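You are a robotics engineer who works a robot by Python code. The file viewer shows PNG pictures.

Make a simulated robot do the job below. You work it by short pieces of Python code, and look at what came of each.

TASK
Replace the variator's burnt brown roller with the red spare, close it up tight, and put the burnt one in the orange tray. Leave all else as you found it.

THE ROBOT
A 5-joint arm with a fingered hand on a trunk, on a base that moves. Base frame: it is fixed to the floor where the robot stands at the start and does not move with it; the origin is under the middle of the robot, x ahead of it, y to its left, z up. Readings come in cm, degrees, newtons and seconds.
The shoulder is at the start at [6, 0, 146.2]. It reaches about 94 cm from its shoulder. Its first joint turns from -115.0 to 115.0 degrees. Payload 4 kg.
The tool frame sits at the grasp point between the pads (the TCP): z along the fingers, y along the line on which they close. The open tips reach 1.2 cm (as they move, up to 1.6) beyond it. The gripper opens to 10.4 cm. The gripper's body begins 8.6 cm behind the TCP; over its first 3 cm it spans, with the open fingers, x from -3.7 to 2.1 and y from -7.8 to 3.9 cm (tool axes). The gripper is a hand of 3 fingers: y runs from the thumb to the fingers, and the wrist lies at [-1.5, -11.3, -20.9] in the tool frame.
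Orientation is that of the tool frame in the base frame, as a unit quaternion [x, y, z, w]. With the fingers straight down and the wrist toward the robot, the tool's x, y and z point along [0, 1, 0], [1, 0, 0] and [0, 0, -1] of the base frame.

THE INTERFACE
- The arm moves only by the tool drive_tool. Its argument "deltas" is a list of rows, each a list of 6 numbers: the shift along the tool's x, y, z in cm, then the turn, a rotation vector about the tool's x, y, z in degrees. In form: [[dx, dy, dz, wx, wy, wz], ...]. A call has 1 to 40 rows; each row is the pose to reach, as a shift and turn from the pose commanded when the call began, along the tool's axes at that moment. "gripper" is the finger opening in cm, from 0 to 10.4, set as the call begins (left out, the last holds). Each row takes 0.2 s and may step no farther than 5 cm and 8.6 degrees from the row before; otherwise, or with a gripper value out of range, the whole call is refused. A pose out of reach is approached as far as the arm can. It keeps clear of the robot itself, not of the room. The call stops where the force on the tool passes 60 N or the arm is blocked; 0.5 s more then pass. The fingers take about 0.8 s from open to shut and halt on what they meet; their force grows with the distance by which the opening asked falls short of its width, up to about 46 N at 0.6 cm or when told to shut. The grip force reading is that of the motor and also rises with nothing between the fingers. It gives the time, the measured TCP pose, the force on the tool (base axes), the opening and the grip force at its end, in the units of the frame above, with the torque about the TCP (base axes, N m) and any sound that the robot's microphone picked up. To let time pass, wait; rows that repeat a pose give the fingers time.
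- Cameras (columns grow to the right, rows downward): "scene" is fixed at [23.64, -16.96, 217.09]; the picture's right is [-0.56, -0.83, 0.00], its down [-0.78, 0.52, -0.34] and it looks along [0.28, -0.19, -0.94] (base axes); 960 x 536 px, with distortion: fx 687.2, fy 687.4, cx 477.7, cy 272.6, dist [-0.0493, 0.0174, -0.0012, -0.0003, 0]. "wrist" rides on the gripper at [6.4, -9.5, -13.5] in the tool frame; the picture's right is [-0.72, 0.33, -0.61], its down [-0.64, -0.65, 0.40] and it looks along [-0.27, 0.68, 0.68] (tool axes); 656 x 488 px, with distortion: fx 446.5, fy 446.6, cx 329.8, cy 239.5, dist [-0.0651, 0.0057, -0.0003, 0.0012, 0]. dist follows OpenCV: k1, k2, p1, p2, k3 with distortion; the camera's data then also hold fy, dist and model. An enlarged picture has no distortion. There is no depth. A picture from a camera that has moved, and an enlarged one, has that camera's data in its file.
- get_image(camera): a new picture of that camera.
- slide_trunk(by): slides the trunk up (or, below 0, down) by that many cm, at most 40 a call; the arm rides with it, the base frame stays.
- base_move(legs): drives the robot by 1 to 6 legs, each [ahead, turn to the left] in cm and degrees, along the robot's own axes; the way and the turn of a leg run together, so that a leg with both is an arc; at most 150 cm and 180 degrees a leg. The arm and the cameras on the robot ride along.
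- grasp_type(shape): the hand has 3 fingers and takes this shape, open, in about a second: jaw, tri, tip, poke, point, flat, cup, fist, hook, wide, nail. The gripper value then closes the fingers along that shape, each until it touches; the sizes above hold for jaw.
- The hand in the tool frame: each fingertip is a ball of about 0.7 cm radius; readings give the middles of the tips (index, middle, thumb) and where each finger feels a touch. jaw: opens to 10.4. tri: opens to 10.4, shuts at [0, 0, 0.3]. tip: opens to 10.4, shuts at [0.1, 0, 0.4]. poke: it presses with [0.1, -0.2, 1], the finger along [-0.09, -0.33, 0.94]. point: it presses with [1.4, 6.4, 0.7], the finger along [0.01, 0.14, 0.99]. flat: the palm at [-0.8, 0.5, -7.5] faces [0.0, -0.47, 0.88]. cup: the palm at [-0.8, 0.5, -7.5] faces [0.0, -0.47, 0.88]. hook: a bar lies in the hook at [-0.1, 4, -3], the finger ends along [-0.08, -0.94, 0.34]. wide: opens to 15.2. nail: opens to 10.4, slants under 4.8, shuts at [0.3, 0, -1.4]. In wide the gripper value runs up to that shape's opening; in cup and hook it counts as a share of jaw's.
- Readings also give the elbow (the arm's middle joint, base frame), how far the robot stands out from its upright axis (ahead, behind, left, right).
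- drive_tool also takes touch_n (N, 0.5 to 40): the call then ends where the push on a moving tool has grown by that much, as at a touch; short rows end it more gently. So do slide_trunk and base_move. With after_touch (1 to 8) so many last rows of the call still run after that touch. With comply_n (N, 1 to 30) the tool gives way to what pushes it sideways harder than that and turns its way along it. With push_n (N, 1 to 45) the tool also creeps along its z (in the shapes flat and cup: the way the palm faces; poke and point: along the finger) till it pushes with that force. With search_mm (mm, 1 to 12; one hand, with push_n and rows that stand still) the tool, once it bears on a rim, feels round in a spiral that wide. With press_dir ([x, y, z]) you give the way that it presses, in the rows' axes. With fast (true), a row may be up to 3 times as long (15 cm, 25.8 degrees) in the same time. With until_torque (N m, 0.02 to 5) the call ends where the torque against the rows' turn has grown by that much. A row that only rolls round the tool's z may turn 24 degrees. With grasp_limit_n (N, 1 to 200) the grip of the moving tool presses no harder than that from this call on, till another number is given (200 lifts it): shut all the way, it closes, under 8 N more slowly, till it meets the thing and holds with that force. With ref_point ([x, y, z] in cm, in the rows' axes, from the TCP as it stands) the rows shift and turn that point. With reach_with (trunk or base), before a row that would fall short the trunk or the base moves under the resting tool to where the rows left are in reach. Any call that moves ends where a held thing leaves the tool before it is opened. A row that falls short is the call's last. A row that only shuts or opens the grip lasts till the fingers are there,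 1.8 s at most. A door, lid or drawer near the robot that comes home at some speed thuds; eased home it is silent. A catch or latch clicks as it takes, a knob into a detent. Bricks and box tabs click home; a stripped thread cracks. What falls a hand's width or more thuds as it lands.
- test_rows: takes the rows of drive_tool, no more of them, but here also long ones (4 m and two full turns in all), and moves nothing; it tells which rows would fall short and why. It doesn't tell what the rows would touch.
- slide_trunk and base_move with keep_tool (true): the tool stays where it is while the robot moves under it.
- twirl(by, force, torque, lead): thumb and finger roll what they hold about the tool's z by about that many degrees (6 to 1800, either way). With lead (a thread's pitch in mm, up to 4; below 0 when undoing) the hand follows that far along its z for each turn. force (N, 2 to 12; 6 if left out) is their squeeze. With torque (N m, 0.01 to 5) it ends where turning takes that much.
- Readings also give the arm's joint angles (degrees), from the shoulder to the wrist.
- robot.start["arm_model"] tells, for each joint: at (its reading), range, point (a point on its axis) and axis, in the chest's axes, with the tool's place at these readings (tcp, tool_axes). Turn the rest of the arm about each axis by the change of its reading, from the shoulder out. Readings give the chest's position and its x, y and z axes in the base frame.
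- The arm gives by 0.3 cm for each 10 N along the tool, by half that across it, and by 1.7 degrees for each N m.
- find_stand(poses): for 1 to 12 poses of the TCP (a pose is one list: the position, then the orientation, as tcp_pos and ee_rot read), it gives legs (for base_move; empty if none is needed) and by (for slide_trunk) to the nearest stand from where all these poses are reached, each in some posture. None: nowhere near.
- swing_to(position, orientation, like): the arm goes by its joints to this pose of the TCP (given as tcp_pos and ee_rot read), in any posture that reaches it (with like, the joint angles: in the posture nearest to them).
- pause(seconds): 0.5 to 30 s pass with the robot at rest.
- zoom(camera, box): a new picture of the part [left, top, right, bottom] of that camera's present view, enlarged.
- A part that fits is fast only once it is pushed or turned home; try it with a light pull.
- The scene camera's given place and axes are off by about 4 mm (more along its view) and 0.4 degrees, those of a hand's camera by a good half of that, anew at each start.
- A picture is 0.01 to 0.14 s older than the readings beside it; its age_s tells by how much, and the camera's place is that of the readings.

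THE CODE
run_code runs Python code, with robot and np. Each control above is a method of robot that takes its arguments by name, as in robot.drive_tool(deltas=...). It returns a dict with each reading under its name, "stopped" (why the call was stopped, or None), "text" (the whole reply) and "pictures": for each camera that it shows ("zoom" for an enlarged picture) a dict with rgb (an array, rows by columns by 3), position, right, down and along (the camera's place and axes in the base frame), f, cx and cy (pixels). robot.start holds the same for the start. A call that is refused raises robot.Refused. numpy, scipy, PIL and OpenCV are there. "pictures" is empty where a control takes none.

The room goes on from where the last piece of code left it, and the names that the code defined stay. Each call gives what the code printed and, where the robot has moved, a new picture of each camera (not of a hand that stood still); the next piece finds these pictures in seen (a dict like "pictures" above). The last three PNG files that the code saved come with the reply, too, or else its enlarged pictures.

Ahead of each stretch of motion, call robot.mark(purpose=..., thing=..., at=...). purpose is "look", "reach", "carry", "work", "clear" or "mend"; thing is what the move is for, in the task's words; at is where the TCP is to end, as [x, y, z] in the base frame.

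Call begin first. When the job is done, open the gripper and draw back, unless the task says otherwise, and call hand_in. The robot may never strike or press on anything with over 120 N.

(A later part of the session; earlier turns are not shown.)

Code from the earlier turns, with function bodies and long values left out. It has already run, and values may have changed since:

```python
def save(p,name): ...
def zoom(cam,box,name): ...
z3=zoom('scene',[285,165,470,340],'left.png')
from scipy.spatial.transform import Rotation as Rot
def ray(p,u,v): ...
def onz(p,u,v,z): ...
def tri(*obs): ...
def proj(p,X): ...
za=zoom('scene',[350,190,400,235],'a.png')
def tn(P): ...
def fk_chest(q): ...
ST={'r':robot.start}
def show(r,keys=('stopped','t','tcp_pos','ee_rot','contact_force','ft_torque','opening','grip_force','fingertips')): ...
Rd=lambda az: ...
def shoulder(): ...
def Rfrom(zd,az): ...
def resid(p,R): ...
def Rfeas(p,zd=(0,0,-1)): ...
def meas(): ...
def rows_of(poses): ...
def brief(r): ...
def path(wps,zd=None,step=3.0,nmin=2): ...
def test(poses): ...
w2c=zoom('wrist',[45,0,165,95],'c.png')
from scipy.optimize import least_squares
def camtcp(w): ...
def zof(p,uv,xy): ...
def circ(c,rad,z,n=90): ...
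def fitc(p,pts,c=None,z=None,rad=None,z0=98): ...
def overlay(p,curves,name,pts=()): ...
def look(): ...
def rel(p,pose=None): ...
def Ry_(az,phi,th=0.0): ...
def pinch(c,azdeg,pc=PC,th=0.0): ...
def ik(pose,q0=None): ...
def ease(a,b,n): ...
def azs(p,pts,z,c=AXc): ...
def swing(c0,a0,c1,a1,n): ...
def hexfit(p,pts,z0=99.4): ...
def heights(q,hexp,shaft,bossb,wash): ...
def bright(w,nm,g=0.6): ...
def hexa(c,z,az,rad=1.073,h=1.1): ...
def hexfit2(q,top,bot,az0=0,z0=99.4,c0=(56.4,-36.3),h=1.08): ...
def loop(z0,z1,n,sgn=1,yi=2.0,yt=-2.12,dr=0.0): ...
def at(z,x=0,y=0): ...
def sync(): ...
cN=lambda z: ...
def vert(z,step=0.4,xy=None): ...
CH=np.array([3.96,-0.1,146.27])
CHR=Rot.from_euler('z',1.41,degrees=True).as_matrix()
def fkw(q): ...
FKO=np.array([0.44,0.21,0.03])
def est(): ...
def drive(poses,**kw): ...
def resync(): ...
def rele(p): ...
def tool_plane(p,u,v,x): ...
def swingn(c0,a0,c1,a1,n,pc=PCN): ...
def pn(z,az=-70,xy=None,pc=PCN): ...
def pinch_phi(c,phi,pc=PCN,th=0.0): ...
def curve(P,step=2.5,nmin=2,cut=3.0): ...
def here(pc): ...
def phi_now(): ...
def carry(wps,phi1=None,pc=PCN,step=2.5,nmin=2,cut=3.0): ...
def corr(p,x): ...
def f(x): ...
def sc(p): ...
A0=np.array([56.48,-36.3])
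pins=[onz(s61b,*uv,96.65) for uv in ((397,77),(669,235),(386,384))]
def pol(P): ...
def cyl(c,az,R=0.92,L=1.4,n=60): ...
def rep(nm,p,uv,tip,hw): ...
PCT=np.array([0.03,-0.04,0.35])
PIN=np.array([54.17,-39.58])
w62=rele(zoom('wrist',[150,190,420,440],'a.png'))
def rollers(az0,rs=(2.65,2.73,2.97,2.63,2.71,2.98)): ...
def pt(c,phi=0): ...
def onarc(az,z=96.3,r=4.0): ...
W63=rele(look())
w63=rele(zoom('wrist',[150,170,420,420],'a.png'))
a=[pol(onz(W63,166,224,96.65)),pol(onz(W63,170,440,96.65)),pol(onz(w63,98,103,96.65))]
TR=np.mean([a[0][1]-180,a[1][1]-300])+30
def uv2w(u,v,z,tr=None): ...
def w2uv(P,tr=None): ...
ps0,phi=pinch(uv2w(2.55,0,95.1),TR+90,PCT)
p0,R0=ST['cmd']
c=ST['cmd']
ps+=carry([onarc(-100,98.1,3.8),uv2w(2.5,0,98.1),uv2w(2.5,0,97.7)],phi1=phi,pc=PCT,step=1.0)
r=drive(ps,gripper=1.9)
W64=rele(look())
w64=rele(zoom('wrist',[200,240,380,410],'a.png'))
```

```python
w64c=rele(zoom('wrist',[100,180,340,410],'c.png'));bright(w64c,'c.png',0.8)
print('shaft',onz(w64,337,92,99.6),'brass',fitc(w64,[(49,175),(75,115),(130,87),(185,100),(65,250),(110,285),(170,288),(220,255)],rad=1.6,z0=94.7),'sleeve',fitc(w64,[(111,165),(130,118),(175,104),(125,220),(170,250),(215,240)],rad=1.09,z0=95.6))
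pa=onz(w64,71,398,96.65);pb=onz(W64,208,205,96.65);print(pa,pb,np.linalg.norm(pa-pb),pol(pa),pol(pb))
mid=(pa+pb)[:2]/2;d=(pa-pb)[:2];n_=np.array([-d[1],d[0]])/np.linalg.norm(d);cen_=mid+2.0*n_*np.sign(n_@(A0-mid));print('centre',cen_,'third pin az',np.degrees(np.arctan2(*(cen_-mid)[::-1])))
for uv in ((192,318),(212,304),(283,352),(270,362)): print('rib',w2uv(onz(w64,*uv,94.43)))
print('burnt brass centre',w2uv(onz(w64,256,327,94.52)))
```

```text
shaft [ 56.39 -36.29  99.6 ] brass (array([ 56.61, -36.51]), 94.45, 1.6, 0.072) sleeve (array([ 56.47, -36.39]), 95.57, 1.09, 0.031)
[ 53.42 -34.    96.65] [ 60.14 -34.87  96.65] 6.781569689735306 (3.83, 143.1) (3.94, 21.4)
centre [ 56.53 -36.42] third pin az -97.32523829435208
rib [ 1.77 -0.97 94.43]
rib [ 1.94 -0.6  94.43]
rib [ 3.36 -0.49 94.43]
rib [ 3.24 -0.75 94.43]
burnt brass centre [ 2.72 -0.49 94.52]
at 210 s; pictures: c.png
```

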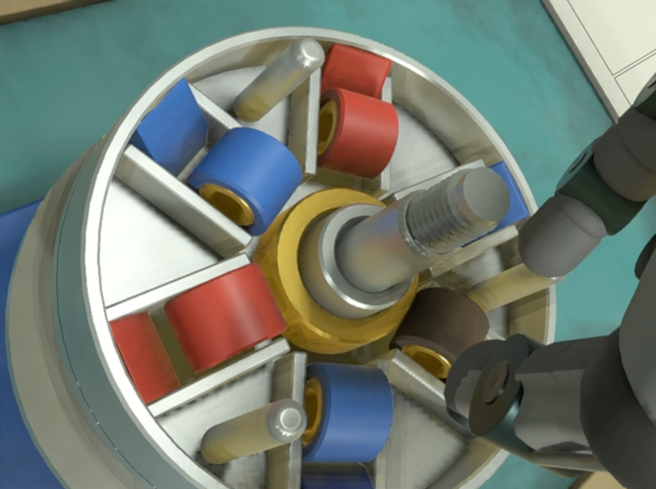

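```python
RU,RVv=2.55,0.23
RAZ=-37.5
def pr(z,u=None,v=None,az=None): return pinch(uv2w(RU if u is None else u,RVv if v is None else v,z),RAZ if az is None else az,PCT)[0]
r=drive([pr(z) for z in (97.4,97.0,96.6,96.6)],gripper=1.55)
w65=rele(zoom('wrist',[230,260,380,400],'a.png'));bright(w65,'a.png',0.6)
r=drive([pr(z) for z in np.arange(96.3,95.0,-0.2)]+[pr(95.05)],touch_n=3)
w66=rele(zoom('wrist',[230,260,380,400],'b.png'));bright(w66,'b.png',0.6)
print([w2uv(est()[0]+est()[1]@np.array(t)) for t in r['fingertips']])
```

```text
t 210.8 tcp [ 54.82 -38.49  96.76] z [-0.039, -0.044, -0.998] yaz -37.5 F [-0.3, 0.6, -0.8] T [0.01, 0.0, 0.01] open 1.24 grip 0.0
    fingertips: [[-0.06, 1.42, 0.34], [-0.86, -0.45, -4.76], [-0.02, -1.42, 0.32]]
    touch: [[-0.48, 1.98, 0.76], -, -]
    joint angles: [43.4, 76.3, 0.0, 86.6, 0.0, -19.8, -5.6]
    joints allow a turn about the tool's z of: [0.0, 0.0]
    stops so far: 1
    cmd [ 55.1  -38.47  96.95] est-cmd [-0.03  0.08 -0.04] F tool [ 0.34 -0.6   0.78]
t 213.0 tcp [ 54.85 -38.4   95.56] z [-0.039, -0.044, -0.998] yaz -37.5 F [-0.4, 0.2, -0.8] T [-0.01, 0.03, 0.04] open 1.55 grip 0.1
    fingertips: [[-0.06, 1.42, 0.34], [-0.94, -0.34, -4.62], [0.01, -1.59, 0.28]]
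    touch: [[-0.26, 1.84, 0.07], -, -]
    joint angles: [43.4, 78.5, 0.0, 84.5, 0.0, -19.9, -5.6]
    joints allow a turn about the tool's z of: [0.0, 0.0]
    stops so far: 1
    stopped in row 8: the force on the tool changed by as much as was asked; the commanded pose now lies on the row's line, as far along as the tool got
    cmd [ 55.1  -38.47  95.58] est-cmd [0.04 0.02 0.  ] F tool [-0.04 -0.44  0.8 ]
[array([ 2.57,  1.71, 95.24]), array([  3.19,  -0.02, 100.25]), array([ 2.55, -1.3 , 95.31])]
at 213 s; pictures: scene, wrist, a.png, b.png
```

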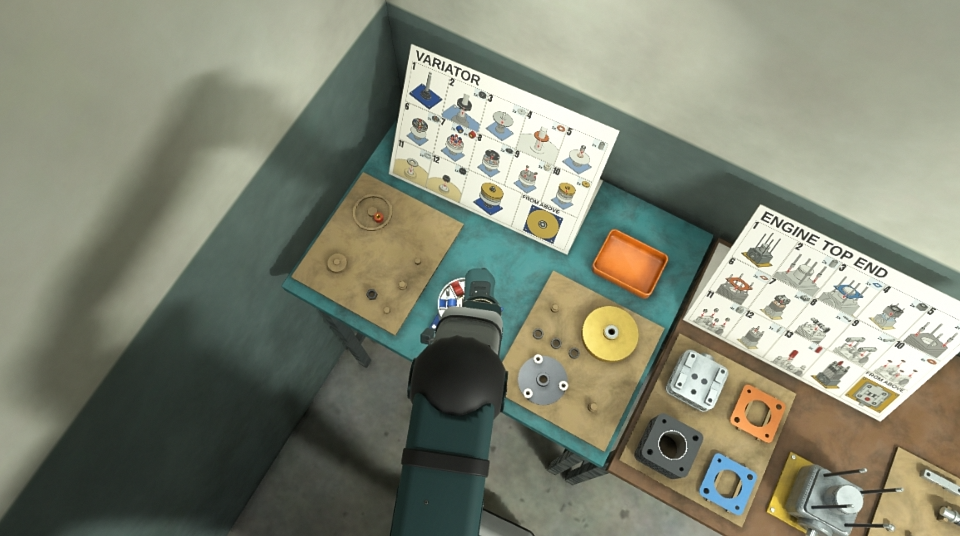

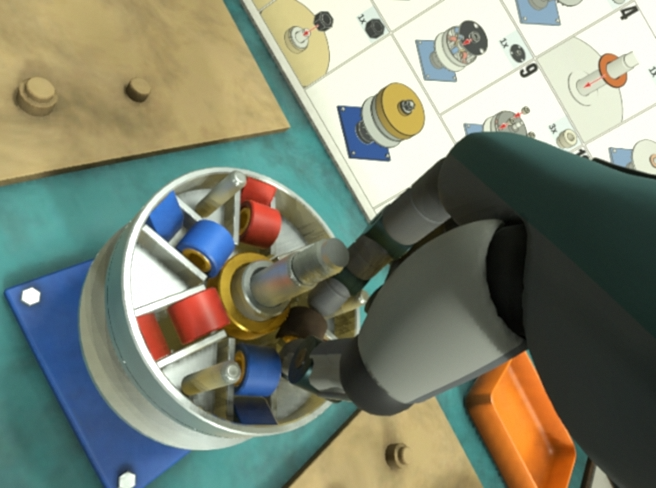

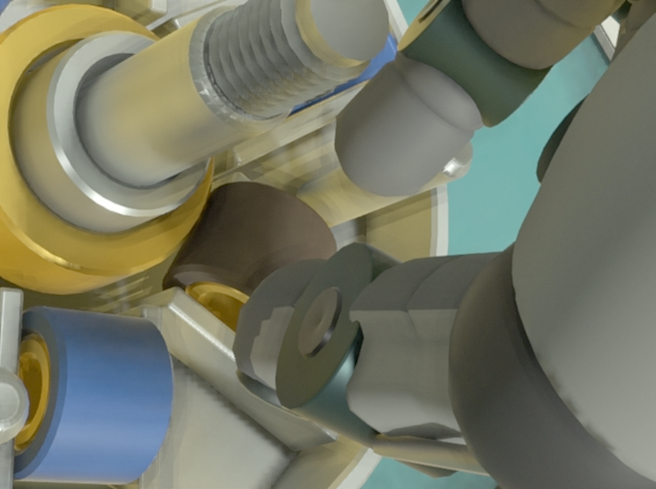

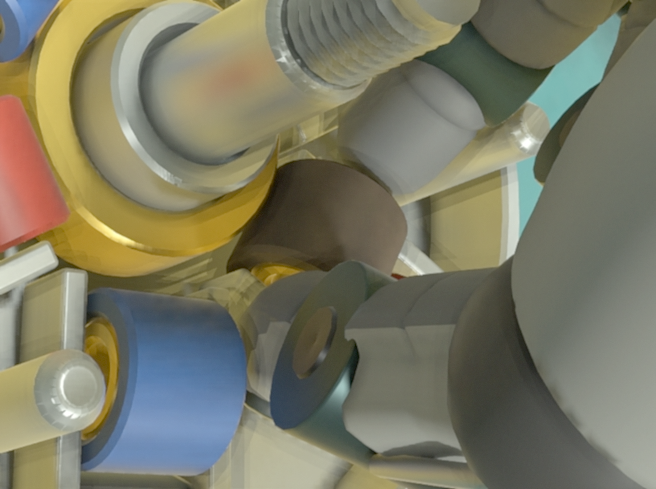

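```python
resync()
r=drive([pr(95.1),pr(95.0),pr(95.0),pr(95.0)])
r=drive([pr(95.0)],gripper=0,grasp_limit_n=7)
w67=rele(zoom('wrist',[230,260,380,400],'a.png'));bright(w67,'a.png',0.6)
print([w2uv(est()[0]+est()[1]@np.array(t)) for t in r['fingertips']]);E67=est()
robot.mark(purpose='carry',thing="burnt brown roller",at=[44,-50,87.5])
r=drive([pr(z) for z in (95.2,95.5,95.9,96.3,96.7,97.0,97.0)],touch_n=4)
w68=rele(zoom('wrist',[230,260,380,400],'b.png'));bright(w68,'b.png',0.6)
```

```text
t 214.3 tcp [ 54.91 -38.58  95.34] z [-0.032, -0.049, -0.998] yaz -37.5 F [-1.1, 0.4, 3.2] T [-0.04, 0.04, 0.03] open 1.37 grip 0.0
    mean force: [-1.16, 0.37, 3.5]
    fingertips: [[-0.06, 1.42, 0.34], [-0.94, -0.34, -4.62], [-0.09, -1.44, 0.29]]
    touch: [[0.02, 1.9, 0.39], -, [0.14, -1.78, 0.89]]
    joint angles: [43.4, 78.7, 0.0, 84.5, 0.0, -20.7, -5.6]
    joints allow a turn about the tool's z of: [0.0, 0.0]
    stops so far: 1
    cmd [ 55.1  -38.47  95.35] est-cmd [ 0.12 -0.06  0.18] F tool [-0.62 -1.15 -3.47]
t 215.0 tcp [ 54.95 -38.6   95.32] z [-0.032, -0.049, -0.998] yaz -37.5 F [-0.1, -1.3, 2.7] T [-0.03, -0.01, 0.04] open 0.9 grip 6.2
    mean force: [-0.67, -0.1, 2.93]
    fingertips: [[0.09, 1.03, 0.47], [-0.94, -0.34, -4.62], [-0.03, -1.47, 0.36]]
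    touch: [[0.08, 0.74, 0.66], -, [0.0, -0.98, 0.63]]
    joint angles: [43.4, 78.8, 0.0, 84.5, 0.0, -20.7, -5.6]
    joints allow a turn about the tool's z of: [0.0, 0.0]
    stops so far: 1
    cmd [ 55.1  -38.47  95.35] est-cmd [0.06 0.   0.08] F tool [-0.66 -0.47 -2.9 ]
[array([ 2.44,  1.35, 94.96]), array([  3.19,  -0.04, 100.09]), array([ 2.6 , -1.15, 95.06])]
t 216.8 tcp [ 54.65 -38.49  97.19] z [-0.032, -0.049, -0.998] yaz -37.5 F [-0.6, -0.1, 0.9] T [0.02, -0.04, 0.0] open 0.78 grip 2.8
    fingertips: [[0.09, 1.03, 0.47], [-0.92, -0.3, -5.44], [0.08, -1.51, 0.4]]
    touch: [[0.03, 0.62, 0.39], -, [0.03, -0.81, 0.23]]
    joint angles: [43.4, 75.8, 0.0, 87.3, 0.0, -20.5, -5.6]
    joints allow a turn about the tool's z of: [0.0, 0.0]
    stops so far: 1
    cmd [ 55.1  -38.47  97.35] est-cmd [-0.    0.06 -0.1 ] F tool [-0.5  -0.42 -0.87]
at 217 s; pictures: scene, wrist, a.png, b.png
```

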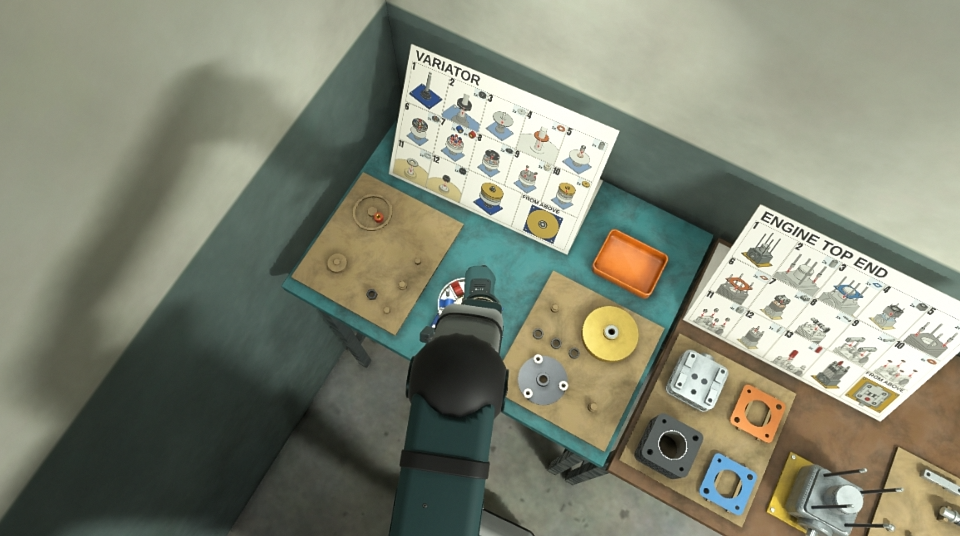

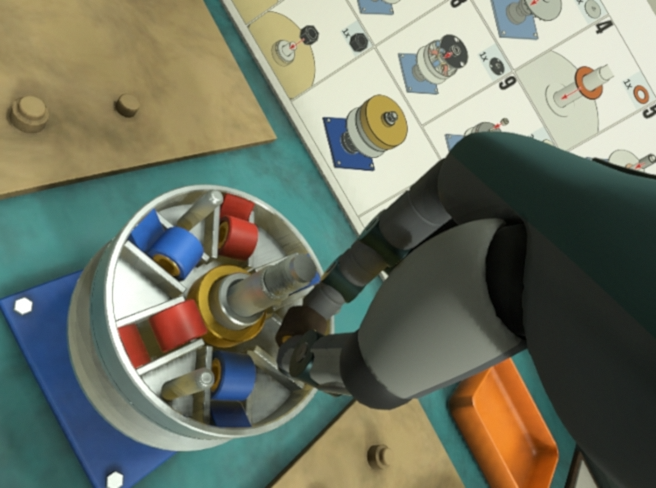

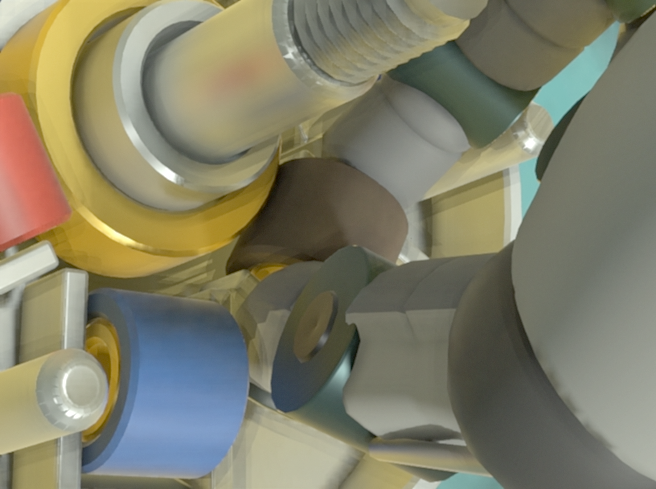

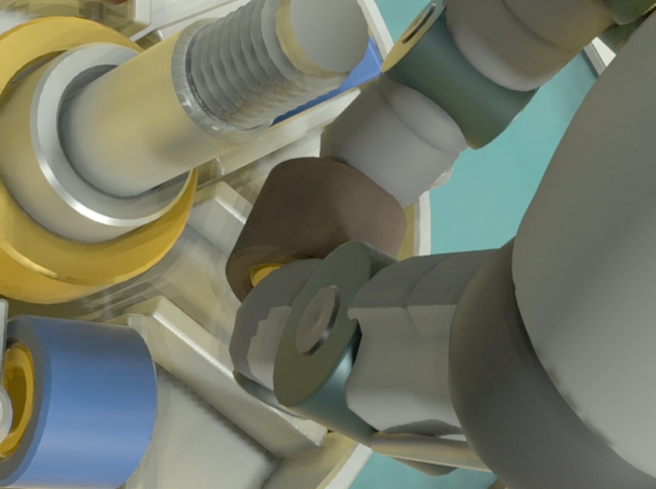

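```python
ZA=sc(za)
w2ce=dict(w2c)
print('red top',tri((ZA,519,317),(w2ce,377,306)))
print('red top on z',onz(ZA,519,317,87.5),'bottom',fitc(ZA,[(480,368),(500,388),(527,394),(560,384),(578,345)],z=86.1))
print('red top circle',fitc(ZA,[(467,318),(482,284),(519,270),(555,284),(571,318),(519,363)],z=87.5))
c=fitc(ZA,[(480,368),(500,388),(527,394),(560,384),(578,345)],z=86.1)[0];print('height',zof(ZA,(519,317),c))
print('peg top',tri((ZA,446,253),(w2ce,343,236)),fitc(ZA,[(387,255),(405,213),(446,199),(490,213),(505,252),(440,307)],z=86.8))
print('ring out',fitc(ZA,[(209,270),(280,110),(450,46),(620,110),(688,255),(620,412),(440,478),(280,420)],z=86.6),'in',fitc(ZA,[(243,265),(300,132),(450,76),(600,130),(654,255),(600,390),(440,449),(300,398)],z=86.6))
print('ring h (wrist)',zof(w2ce,(215,104),onz(w2ce,220,88,86.9)[:2]),'peg',zof(w2ce,(275,250),onz(w2ce,283,222,87.2)[:2]),'red',zof(w2ce,(307,345),onz(w2ce,323,290,87.9)[:2]))
SZ3=sc(z3)
for n,u,v in [('p1',604,294),('p2',556,365),('p3',509,445),('big',355,297)]: print(n,onz(SZ3,u,v,87.2))
def ik2(pose,dz):
    idx=[0,1,3,5,6]
    def f(x):
        q=np.zeros(7);q[idx]=x;p,R=fkw(q)
        return np.r_[p+FKO+[0,0,dz]-pose[0],20*Rot.from_matrix(R.T@pose[1]).as_rotvec()]
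    s=least_squares(f,[30,70,60,-10,0.]);return s.x.round(1),round(float(np.abs(s.fun).max()),2)
SP=onz(ZA,519,317,87.5)[:2]
for dz in (-15,-18,-22):
    print(dz,[ik2(pt([SP[0],SP[1],87.05],ph),dz) for ph in (30,45)],ik2(pt([SP[0],SP[1],91],45),dz),ik2(pt([77,-28.5,87],-45),dz),ik2(pt([74.3,-38.3,87.5],0),dz))
print(ik2(pt([74.3,-38.3,108],0),0))
```

```text
red top (array([ 84.65, -33.17,  87.08]), [0.1, 0.1])
red top on z [ 84.48 -33.02  87.5 ] bottom (array([ 84.54, -33.01]), 86.1, 0.892, 0.02)
red top circle (array([ 84.5 , -33.01]), 87.5, 0.894, 0.024)
height (np.float64(87.39622020013522), np.float64(0.02391224501582352))
peg top (array([ 86.71, -32.8 ,  86.48]), [0.09, 0.09]) (array([ 86.59, -32.68]), 86.8, 1.046, 0.023)
ring out (array([ 86.53, -32.66]), 86.6, 4.19, 0.091) in (array([ 86.52, -32.66]), 86.6, 3.629, 0.088)
ring h (wrist) (np.float64(86.51121547495707), np.float64(0.002645200857343768)) peg (np.float64(86.50897314131151), np.float64(0.0247332487186599)) red (np.float64(86.52974755097972), np.float64(0.06713938692510227))
p1 [ 71.71 -34.63  87.2 ]
p2 [ 69.25 -29.36  87.2 ]
p3 [ 66.29 -23.96  87.2 ]
big [ 80.72 -20.8   87.2 ]
-15 [(array([ 28.2, 106.1,  12.3,  14.7,  43.9]), 0.36), (array([ 28.4, 100.2,  31. ,  -6.9,  59. ]), 0.0)] (array([ 28.4,  90.8,  43.5, -10. ,  59. ]), 0.0) (array([ 22.8,  82.2,  68.6, -26.4, -59. ]), 0.0) (array([33.7, 87.3, 43.6, 12.1, -0. ]), 0.0)
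-18 [(array([28.2, 96.3, 26.7, 10.8, 43.8]), 0.0), (array([28.4, 92.8, 41.1, -9.5, 59. ]), 0.0)] (array([ 28.4,  85.3,  49.8, -10.6,  59. ]), 0.0) (array([ 22.8,  77.3,  73. , -26. , -59. ]), 0.0) (array([33.7, 82.1, 48.9, 11.9, -0. ]), 0.0)
-22 [(array([28.2, 87.1, 38.5,  8.2, 43.8]), 0.0), (array([ 28.4,  85.2,  49.8, -10.6,  59. ]), 0.0)] (array([ 28.4,  78.8,  55.9, -10.3,  59. ]), 0.0) (array([ 22.8,  71.3,  77.9, -24.8, -59. ]), 0.0) (array([33.7, 76.1, 54.1, 12.8, -0. ]), 0.0)
(array([33.7, 78.3, 52.4, 12.3, -0. ]), 0.0)
at 217 s; pictures: none, as the robot has not moved
```

```python
BP=np.array([74.3,-38.3])
robot.mark(purpose='carry',thing="burnt brown roller",at=[BP[0],BP[1],87.9])
h=here(PCT)
r=drive(carry([[h[0],h[1],102.5],[64,-38.5,106.5],[BP[0],BP[1],106.8]],phi1=0,pc=PCT,step=3.2))
w69=rele(zoom('wrist',[230,260,380,400],'a.png'));bright(w69,'a.png',0.6)
print(r['trunk travel left (down, up)'],r['chest position'])
if 'touch' in r and r['fingertips'][0][1]-r['fingertips'][2][1]>2.2:
    r=robot.slide_trunk(by=-18);ST['r']=r;brief(r);print(r['trunk travel left (down, up)'],r['chest position'],r['robot x, y, heading'])
```

```text
t 219.5 tcp [ 74.12 -38.46 106.92] z [0.0, 0.0, -1.0] yaz -32.5 F [-0.7, 1.1, 0.1] T [0.0, 0.0, 0.05] open 0.77 grip 2.8
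    fingertips: [[0.09, 1.03, 0.47], [-0.92, -0.3, -5.44], [0.08, -1.51, 0.4]]
    touch: [[0.14, 0.62, 0.33], -, [-0.02, -0.83, 0.3]]
    joint angles: [33.7, 80.5, 0.0, 50.2, 0.0, 12.4, 0.1]
    joints allow a turn about the tool's z of: [0.0, 0.0]
    stops so far: 1
    cmd [ 74.32 -38.35 107.15] est-cmd [ 0.05 -0.03 -0.15] F tool [ 0.56 -1.18 -0.1 ]
[-97.5, 1.5] [4.03, 0.06, 146.29]
t 222.3 tcp [ 74.1  -38.44  89.07] z [0.003, -0.001, -1.0] yaz -32.5 F [-0.1, 0.7, 0.1] T [0.0, 0.02, -0.01] open 0.77 grip 3.1
    fingertips: [[0.09, 1.03, 0.47], [-0.92, -0.3, -5.44], [0.08, -1.51, 0.4]]
    touch: [[0.07, 0.63, 0.38], -, [-0.01, -0.79, 0.29]]
    joint angles: [33.7, 80.1, 0.0, 50.6, 0.0, 12.2, 0.1]
    stops so far: 1
[-79.5, 19.5] [4.11, 0.01, 128.08] [3.96, -0.18, 1.4]
at 222 s; pictures: scene, wrist, a.png
```

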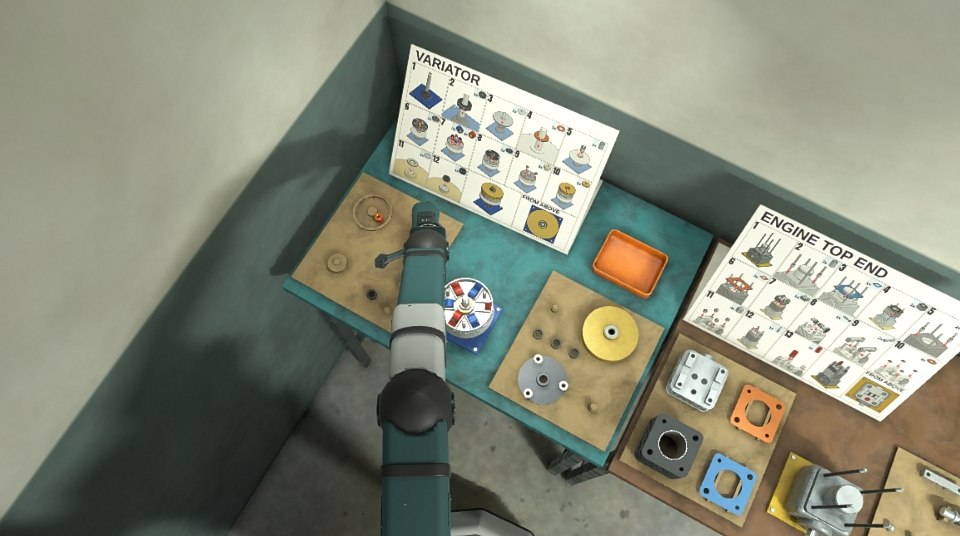

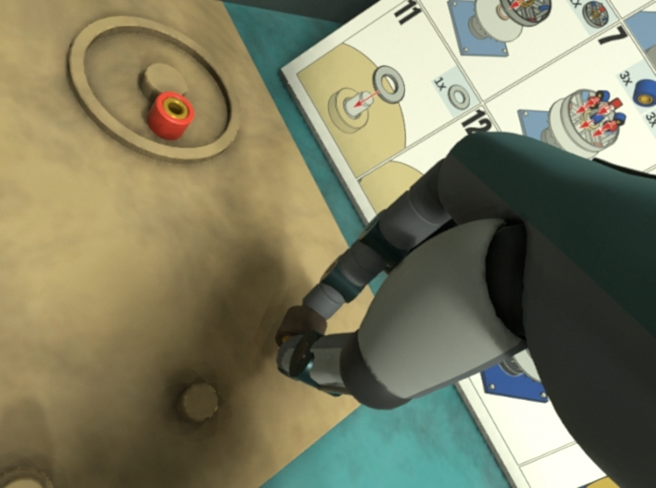

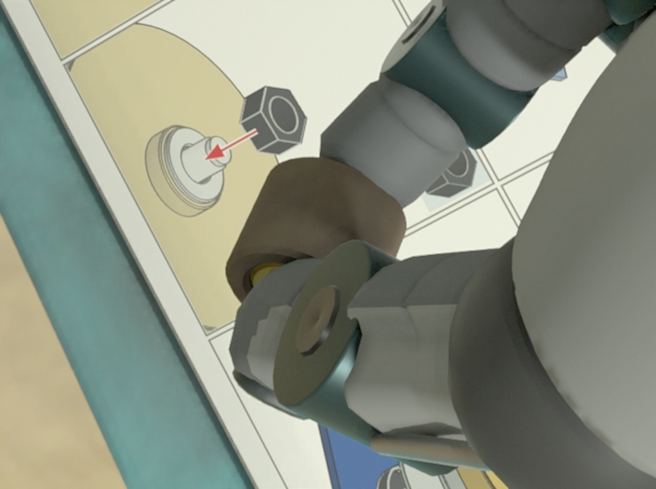

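```python
def fkw(q):
    p,R,_=fk_chest(q);dz=1.5-ST['r']['trunk travel left (down, up)'][1]
    return CHR@p+CH+[0,0,dz],CHR@R
resync();print(ST['cmd'][0])
W70=rele(look());w70=rele(zoom('wrist',[60,10,250,170],'c.png'))
r=drive([pt([BP[0],BP[1],z]) for z in np.arange(88.5,87.2,-0.15)],touch_n=2.5)
w71=rele(zoom('wrist',[230,260,380,400],'a.png'));bright(w71,'a.png',0.6)
print('pinch',est()[0]+est()[1]@PCT)
```

```text
[ 74.42 -38.4   89.28]
cam tcp [ 74.06 -38.39  89.13] cmd [ 74.42 -38.4   89.28] rot err [-0.05  0.03  0.08]
t 224.8 tcp [ 74.03 -38.46  87.61] z [0.003, -0.001, -1.0] yaz -32.5 F [0.1, 0.1, 0.6] T [0.01, -0.01, -0.03] open 0.79 grip 4.3
    fingertips: [[0.02, 1.14, 0.41], [-0.92, -0.3, -5.44], [0.1, -1.35, 0.25]]
    touch: [[0.07, 0.55, 0.36], -, [0.14, -0.81, 0.23]]
    joint angles: [33.7, 82.2, 0.0, 49.0, 0.0, 11.8, 0.1]
    joints allow a turn about the tool's z of: [0.0, 0.0]
    stops so far: 1
    stopped in row 9: the force on the tool changed by as much as was asked; the commanded pose now lies on the row's line, as far along as the tool got
    cmd [ 74.32 -38.35  87.65] est-cmd [-0.03  0.03  0.  ] F tool [ 0.14  0.03 -0.6 ]
pinch [ 74.27 -38.27  87.3 ]
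at 225 s; pictures: scene, wrist, c.png, a.png
```

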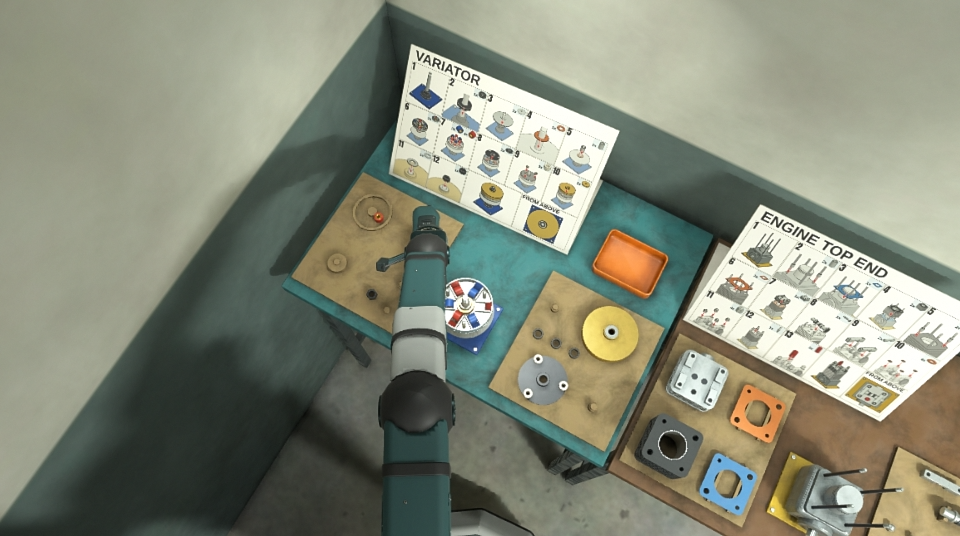

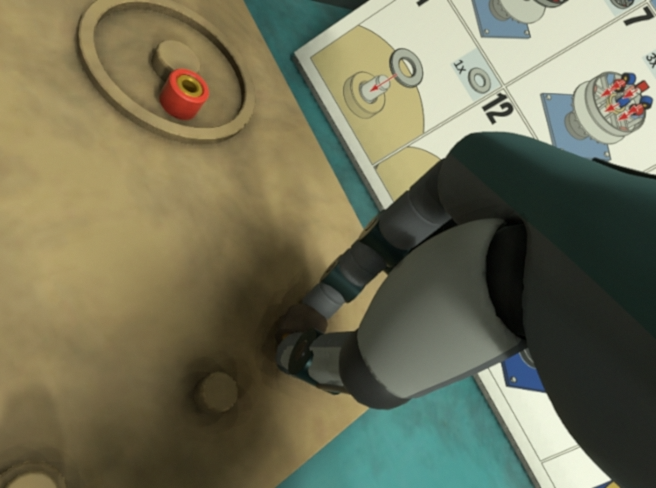

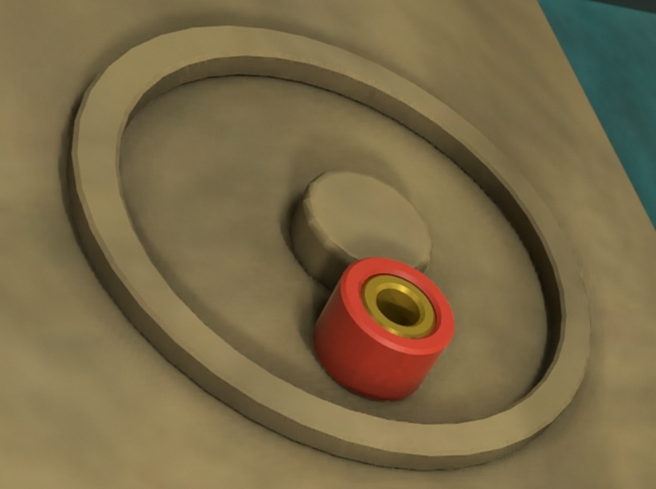

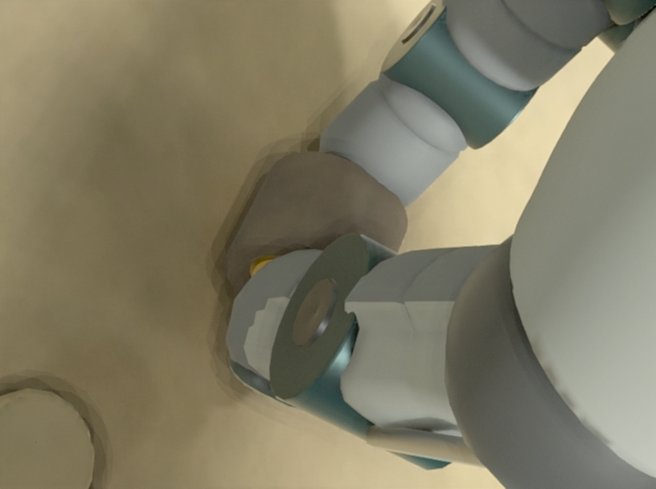

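```python
robot.mark(purpose='clear',thing="burnt brown roller",at=[BP[0],BP[1],90])
r=drive([ST['cmd']]*3+[pt([BP[0],BP[1],z]) for z in (87.6,88.3,89.2)],gripper=2.4)
import time
w72=rele(zoom('wrist',[190,280,380,430],'a.png'));bright(w72,'a.png',0.6)
t0=time.time();time.sleep(1.0)
r2=robot.zoom(camera='wrist',box=[190,280,380,430]);w73=rele(r2['pictures']['zoom']);bright(w73,'b.png',0.6);print(r2['text'])
print('spare',fitc(w70,[(341,290),(355,264),(385,258),(425,277),(454,320),(440,350),(400,354),(360,330)],z=87.45),fitc(w70,[(315,340),(325,368),(355,393),(390,400)],z=86.1),tri((ZA,519,317),(w70,399,305)))
```

```text
t 227.2 tcp [ 73.95 -38.48  89.39] z [0.003, -0.001, -1.0] yaz -32.5 F [0.1, -0.8, 0.0] T [0.0, -0.01, 0.01] open 2.47 grip 0.0
    fingertips: [[0.05, 1.89, 0.37], [-0.79, -0.42, -4.76], [0.0, -1.97, 0.36]]
    joint angles: [33.7, 79.2, 0.0, 51.9, 0.0, 11.8, 0.1]
    joints allow a turn about the tool's z of: [0.0, 0.0]
    stops so far: 1
    cmd [ 74.32 -38.35  89.55] est-cmd [-0.05  0.04 -0.04] F tool [-0.62  0.51  0.  ]
3.18 times; it has an f, cx and cy of its own
spare (array([ 84.41, -33.09]), 87.45, 0.891, 0.022) (array([ 84.45, -33.1 ]), 86.1, 0.827, 0.002) (array([ 84.5 , -33.07,  87.42]), [0.04, 0.04])
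at 227 s; pictures: scene, wrist, a.png, b.png
```

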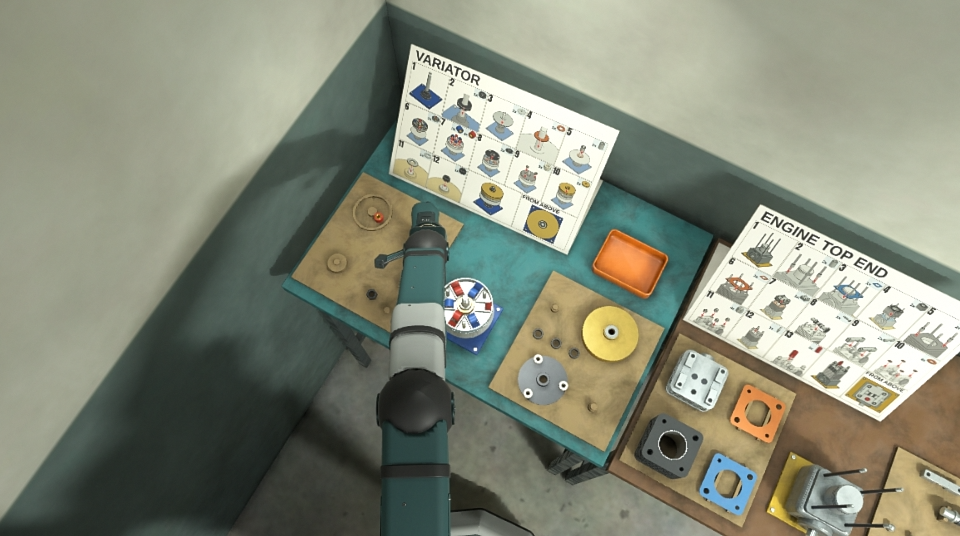

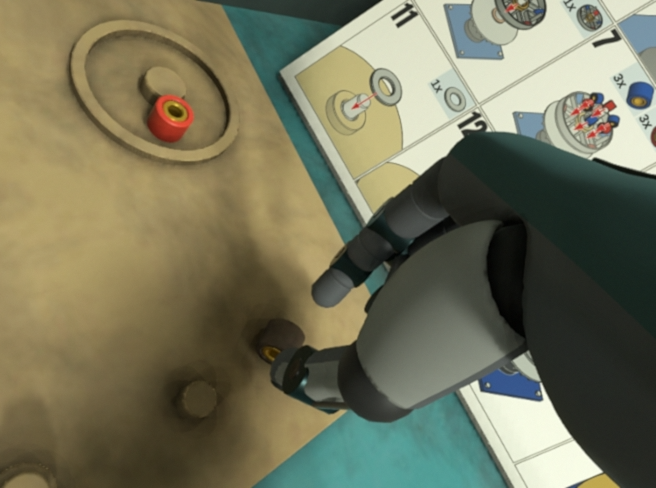

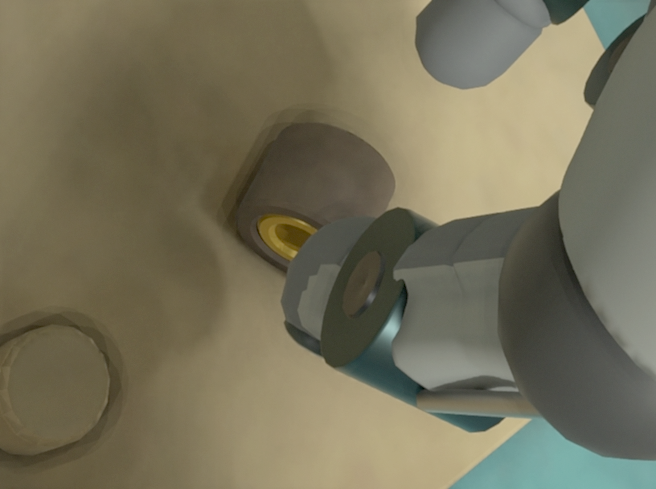

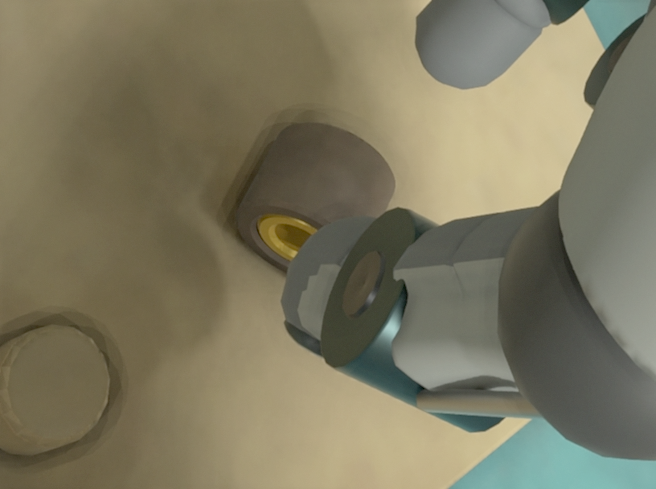

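```python
BURNT=dict(xy=BP.copy(),z=87.3)
SP=np.array([84.47,-33.07])
robot.mark(purpose='reach',thing="red spare roller",at=pt([SP[0],SP[1],87.0],45)[0].round(1).tolist())
ps=carry([[75.5,-37.7,92],[82,-34.3,92],[SP[0],SP[1],88.9]],phi1=45,pc=PCT,step=2.0)
print(len(ps),robot.test_rows(deltas=rows_of(ps+[pt([SP[0],SP[1],86.9],45)]))['text'])
r=drive(ps,gripper=2.45)
w74=rele(zoom('wrist',[220,260,390,410],'a.png'));bright(w74,'b.png',0.7)
overlay(w74,[circ(SP,0.89,87.43),circ(SP,0.89,86.05),circ([86.52,-32.72],3.63,86.5)],'a.png',[est()[0]+est()[1]@np.array(t) for t in r['fingertips']])
```

```text
15 every row is in reach
fingertips at the last pose, as now bent (base frame): [[84.7, -34.9, 86.8], [80.0, -34.2, 89.8], [83.4, -31.3, 86.9]]
t 230.5 tcp [ 83.89 -33.25  89.04] z [0.66, 0.241, -0.712] yaz -70.0 F [0.1, 0.2, -0.9] T [0.0, 0.01, -0.02] open 2.47 grip 0.1
    fingertips: [[0.05, 1.89, 0.37], [-0.79, -0.42, -4.76], [0.0, -1.97, 0.36]]
    joint angles: [28.5, 88.8, 0.0, 45.8, 0.0, -10.0, 58.6]
    joints allow a turn about the tool's z of: [0.0, 0.0]
    stops so far: 1
    cmd [ 84.23 -33.2   89.13] est-cmd [-0.05 -0.02  0.  ] F tool [-0.52 -0.15  0.75]
at 231 s; pictures: scene, wrist, b.png, a.png
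```

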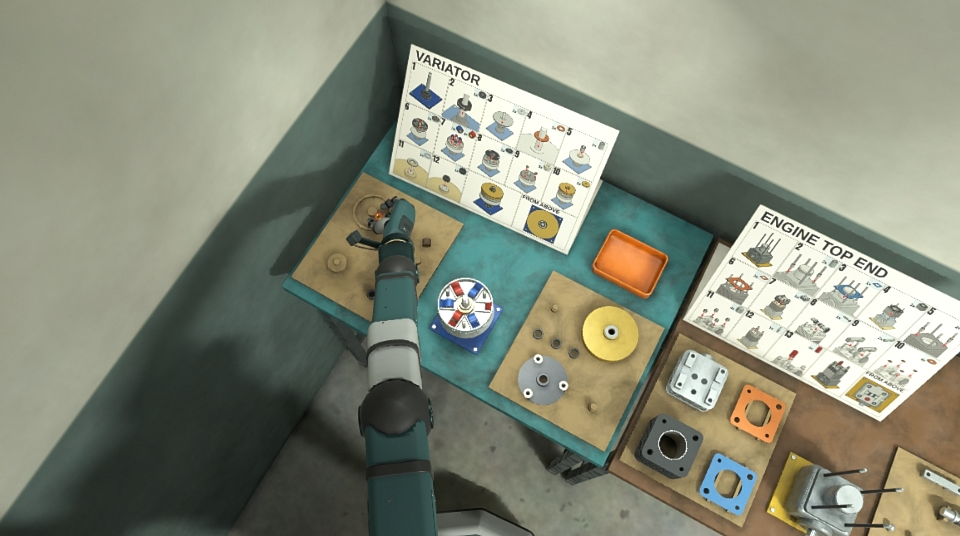

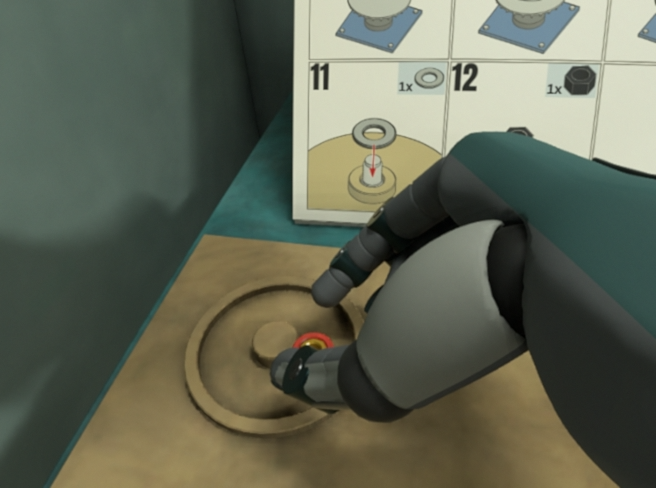

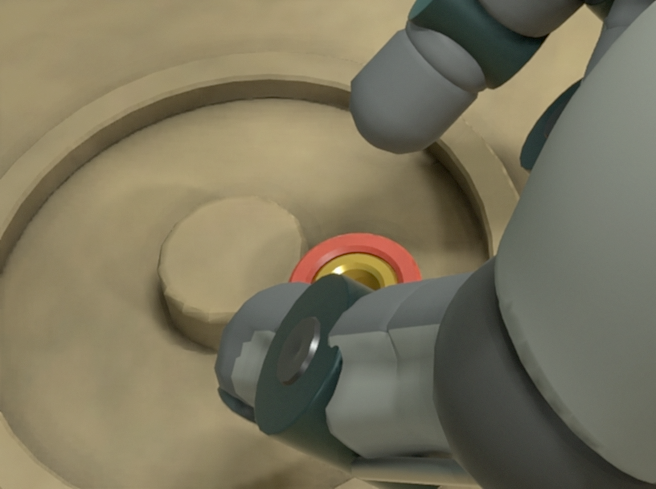

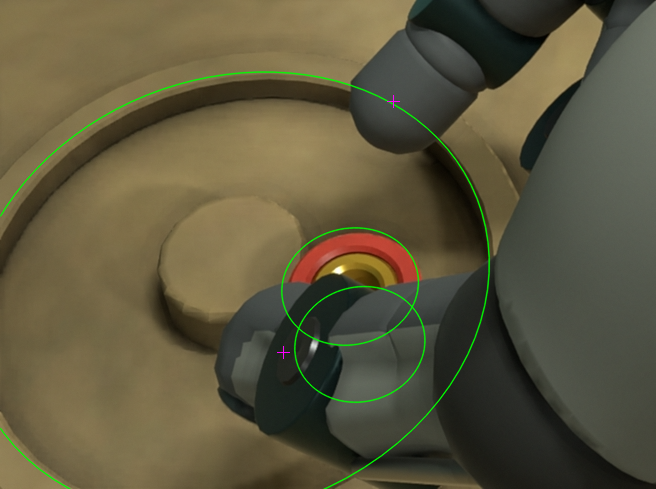

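```python
SP=np.array([84.42,-33.02])
r=drive([pt([SP[0],SP[1],z],45) for z in np.r_[88.4,87.9,87.5,np.arange(87.3,86.7,-0.15)]],touch_n=3)
print('pinch',est()[0]+est()[1]@PCT)
w75=rele(zoom('wrist',[220,260,390,410],'a.png'));bright(w75,'a.png',0.7)
```

```text
t 232.3 tcp [ 83.82 -33.24  87.08] z [0.662, 0.238, -0.71] yaz -70.1 F [0.6, 0.0, 1.6] T [0.03, -0.02, -0.01] open 2.46 grip 0.0
    fingertips: [[0.05, 1.89, 0.37], [-0.79, -0.42, -4.76], [0.1, -1.88, 0.3]]
    touch: [-, -, [-0.53, -2.64, 0.66]]
    joint angles: [28.5, 92.8, 0.0, 40.9, 0.0, -9.3, 58.6]
    joints allow a turn about the tool's z of: [0.0, 0.0]
    stops so far: 1
    cmd [ 84.18 -33.15  87.08] est-cmd [ 0.09 -0.12  0.19] F tool [ 1.53  0.2  -0.73]
pinch [ 84.51 -33.14  87.04]
at 232 s; pictures: scene, wrist, a.png
```

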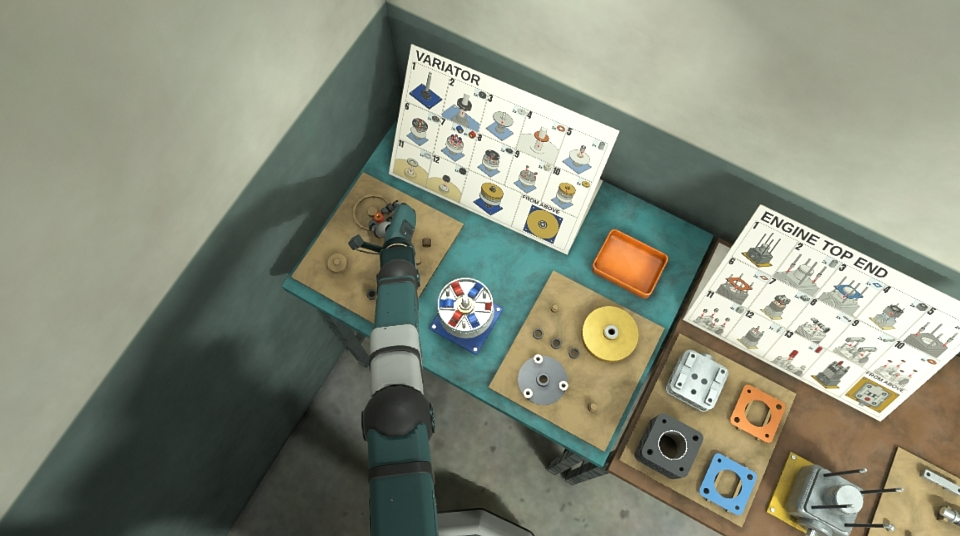

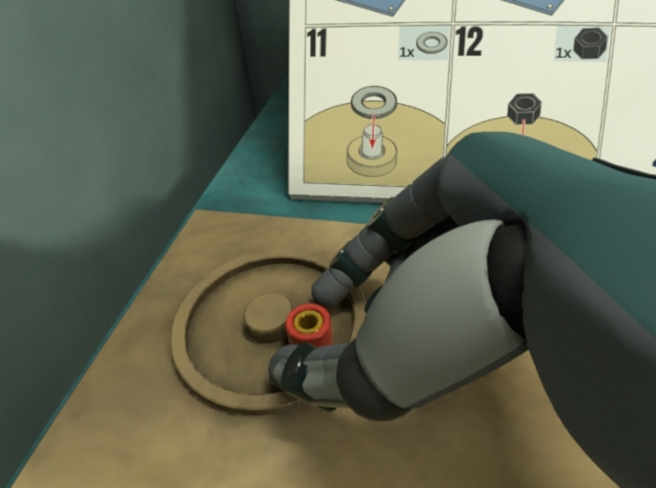

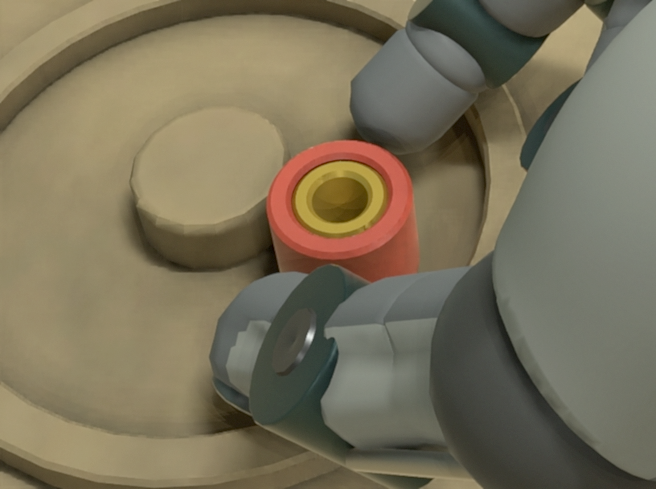

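```python
c=onz(w75,341,199,87.43);P,R=est();t=[P+R@np.array(x) for x in ST['r']['fingertips']];m=(t[0]+t[2])/2;print(c,m,R.T@(np.r_[c[:2],m[2]]-m))
d=c[:2]-m[:2];xy=here(PCT)[:2]+d*0.8;print(d,xy)
r=drive([pt([xy[0],xy[1],86.92],45)]*6,gripper=0,grasp_limit_n=8)
w76=rele(zoom('wrist',[220,260,390,410],'a.png'));bright(w76,'a.png',0.7);E76=est()
robot.mark(purpose='carry',thing="red spare roller",at=pt([77,-28.5,86.95],-45)[0].round(1).tolist())
r=drive([pt([xy[0],xy[1],z],45) for z in (87.2,87.7,88.4,89.2)])
w77=rele(zoom('wrist',[220,260,390,410],'b.png'));bright(w77,'b.png',0.7)
```

```text
[ 84.47 -33.13  87.43] [ 84.54 -33.17  87.08] [-0.04 -0.07 -0.04]
[-0.07  0.05] [ 84.36 -32.98]
t 234.3 tcp [ 83.95 -33.13  86.99] z [0.66, 0.241, -0.712] yaz -70.0 F [-0.9, 0.4, 0.0] T [0.02, 0.0, -0.03] open 1.65 grip 3.3
    mean force: [-0.01, 0.11, 0.11]
    fingertips: [[0.01, 1.47, 0.34], [-0.76, -0.48, -5.5], [-0.01, -1.4, 0.29]]
    touch: [[0.09, 1.02, 0.47], -, [0.08, -0.84, 0.37]]
    joint angles: [28.5, 92.5, 0.0, 41.6, 0.0, -9.7, 58.6]
    joints allow a turn about the tool's z of: [0.0, 0.0]
    stops so far: 1
    cmd [ 84.12 -33.11  87.15] est-cmd [ 0.04 -0.1   0.1 ] F tool [ 0.1  -0.11 -0.06]
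t 235.5 tcp [ 83.78 -33.18  89.48] z [0.66, 0.241, -0.712] yaz -70.0 F [0.0, -0.7, -0.5] T [0.01, -0.01, 0.0] open 1.65 grip 3.7
    fingertips: [[0.01, 1.47, 0.34], [-0.76, -0.48, -5.5], [-0.01, -1.4, 0.29]]
    touch: [[0.09, 0.96, 0.39], -, [0.11, -0.82, 0.39]]
    joint angles: [28.5, 87.8, 0.0, 47.3, 0.0, -10.6, 58.6]
    joints allow a turn about the tool's z of: [0.0, 0.0]
    stops so far: 1
    cmd [ 84.12 -33.11  89.43] est-cmd [-0.05 -0.05  0.09] F tool [-0.52  0.66  0.19]
at 236 s; pictures: scene, wrist, a.png, b.png
```

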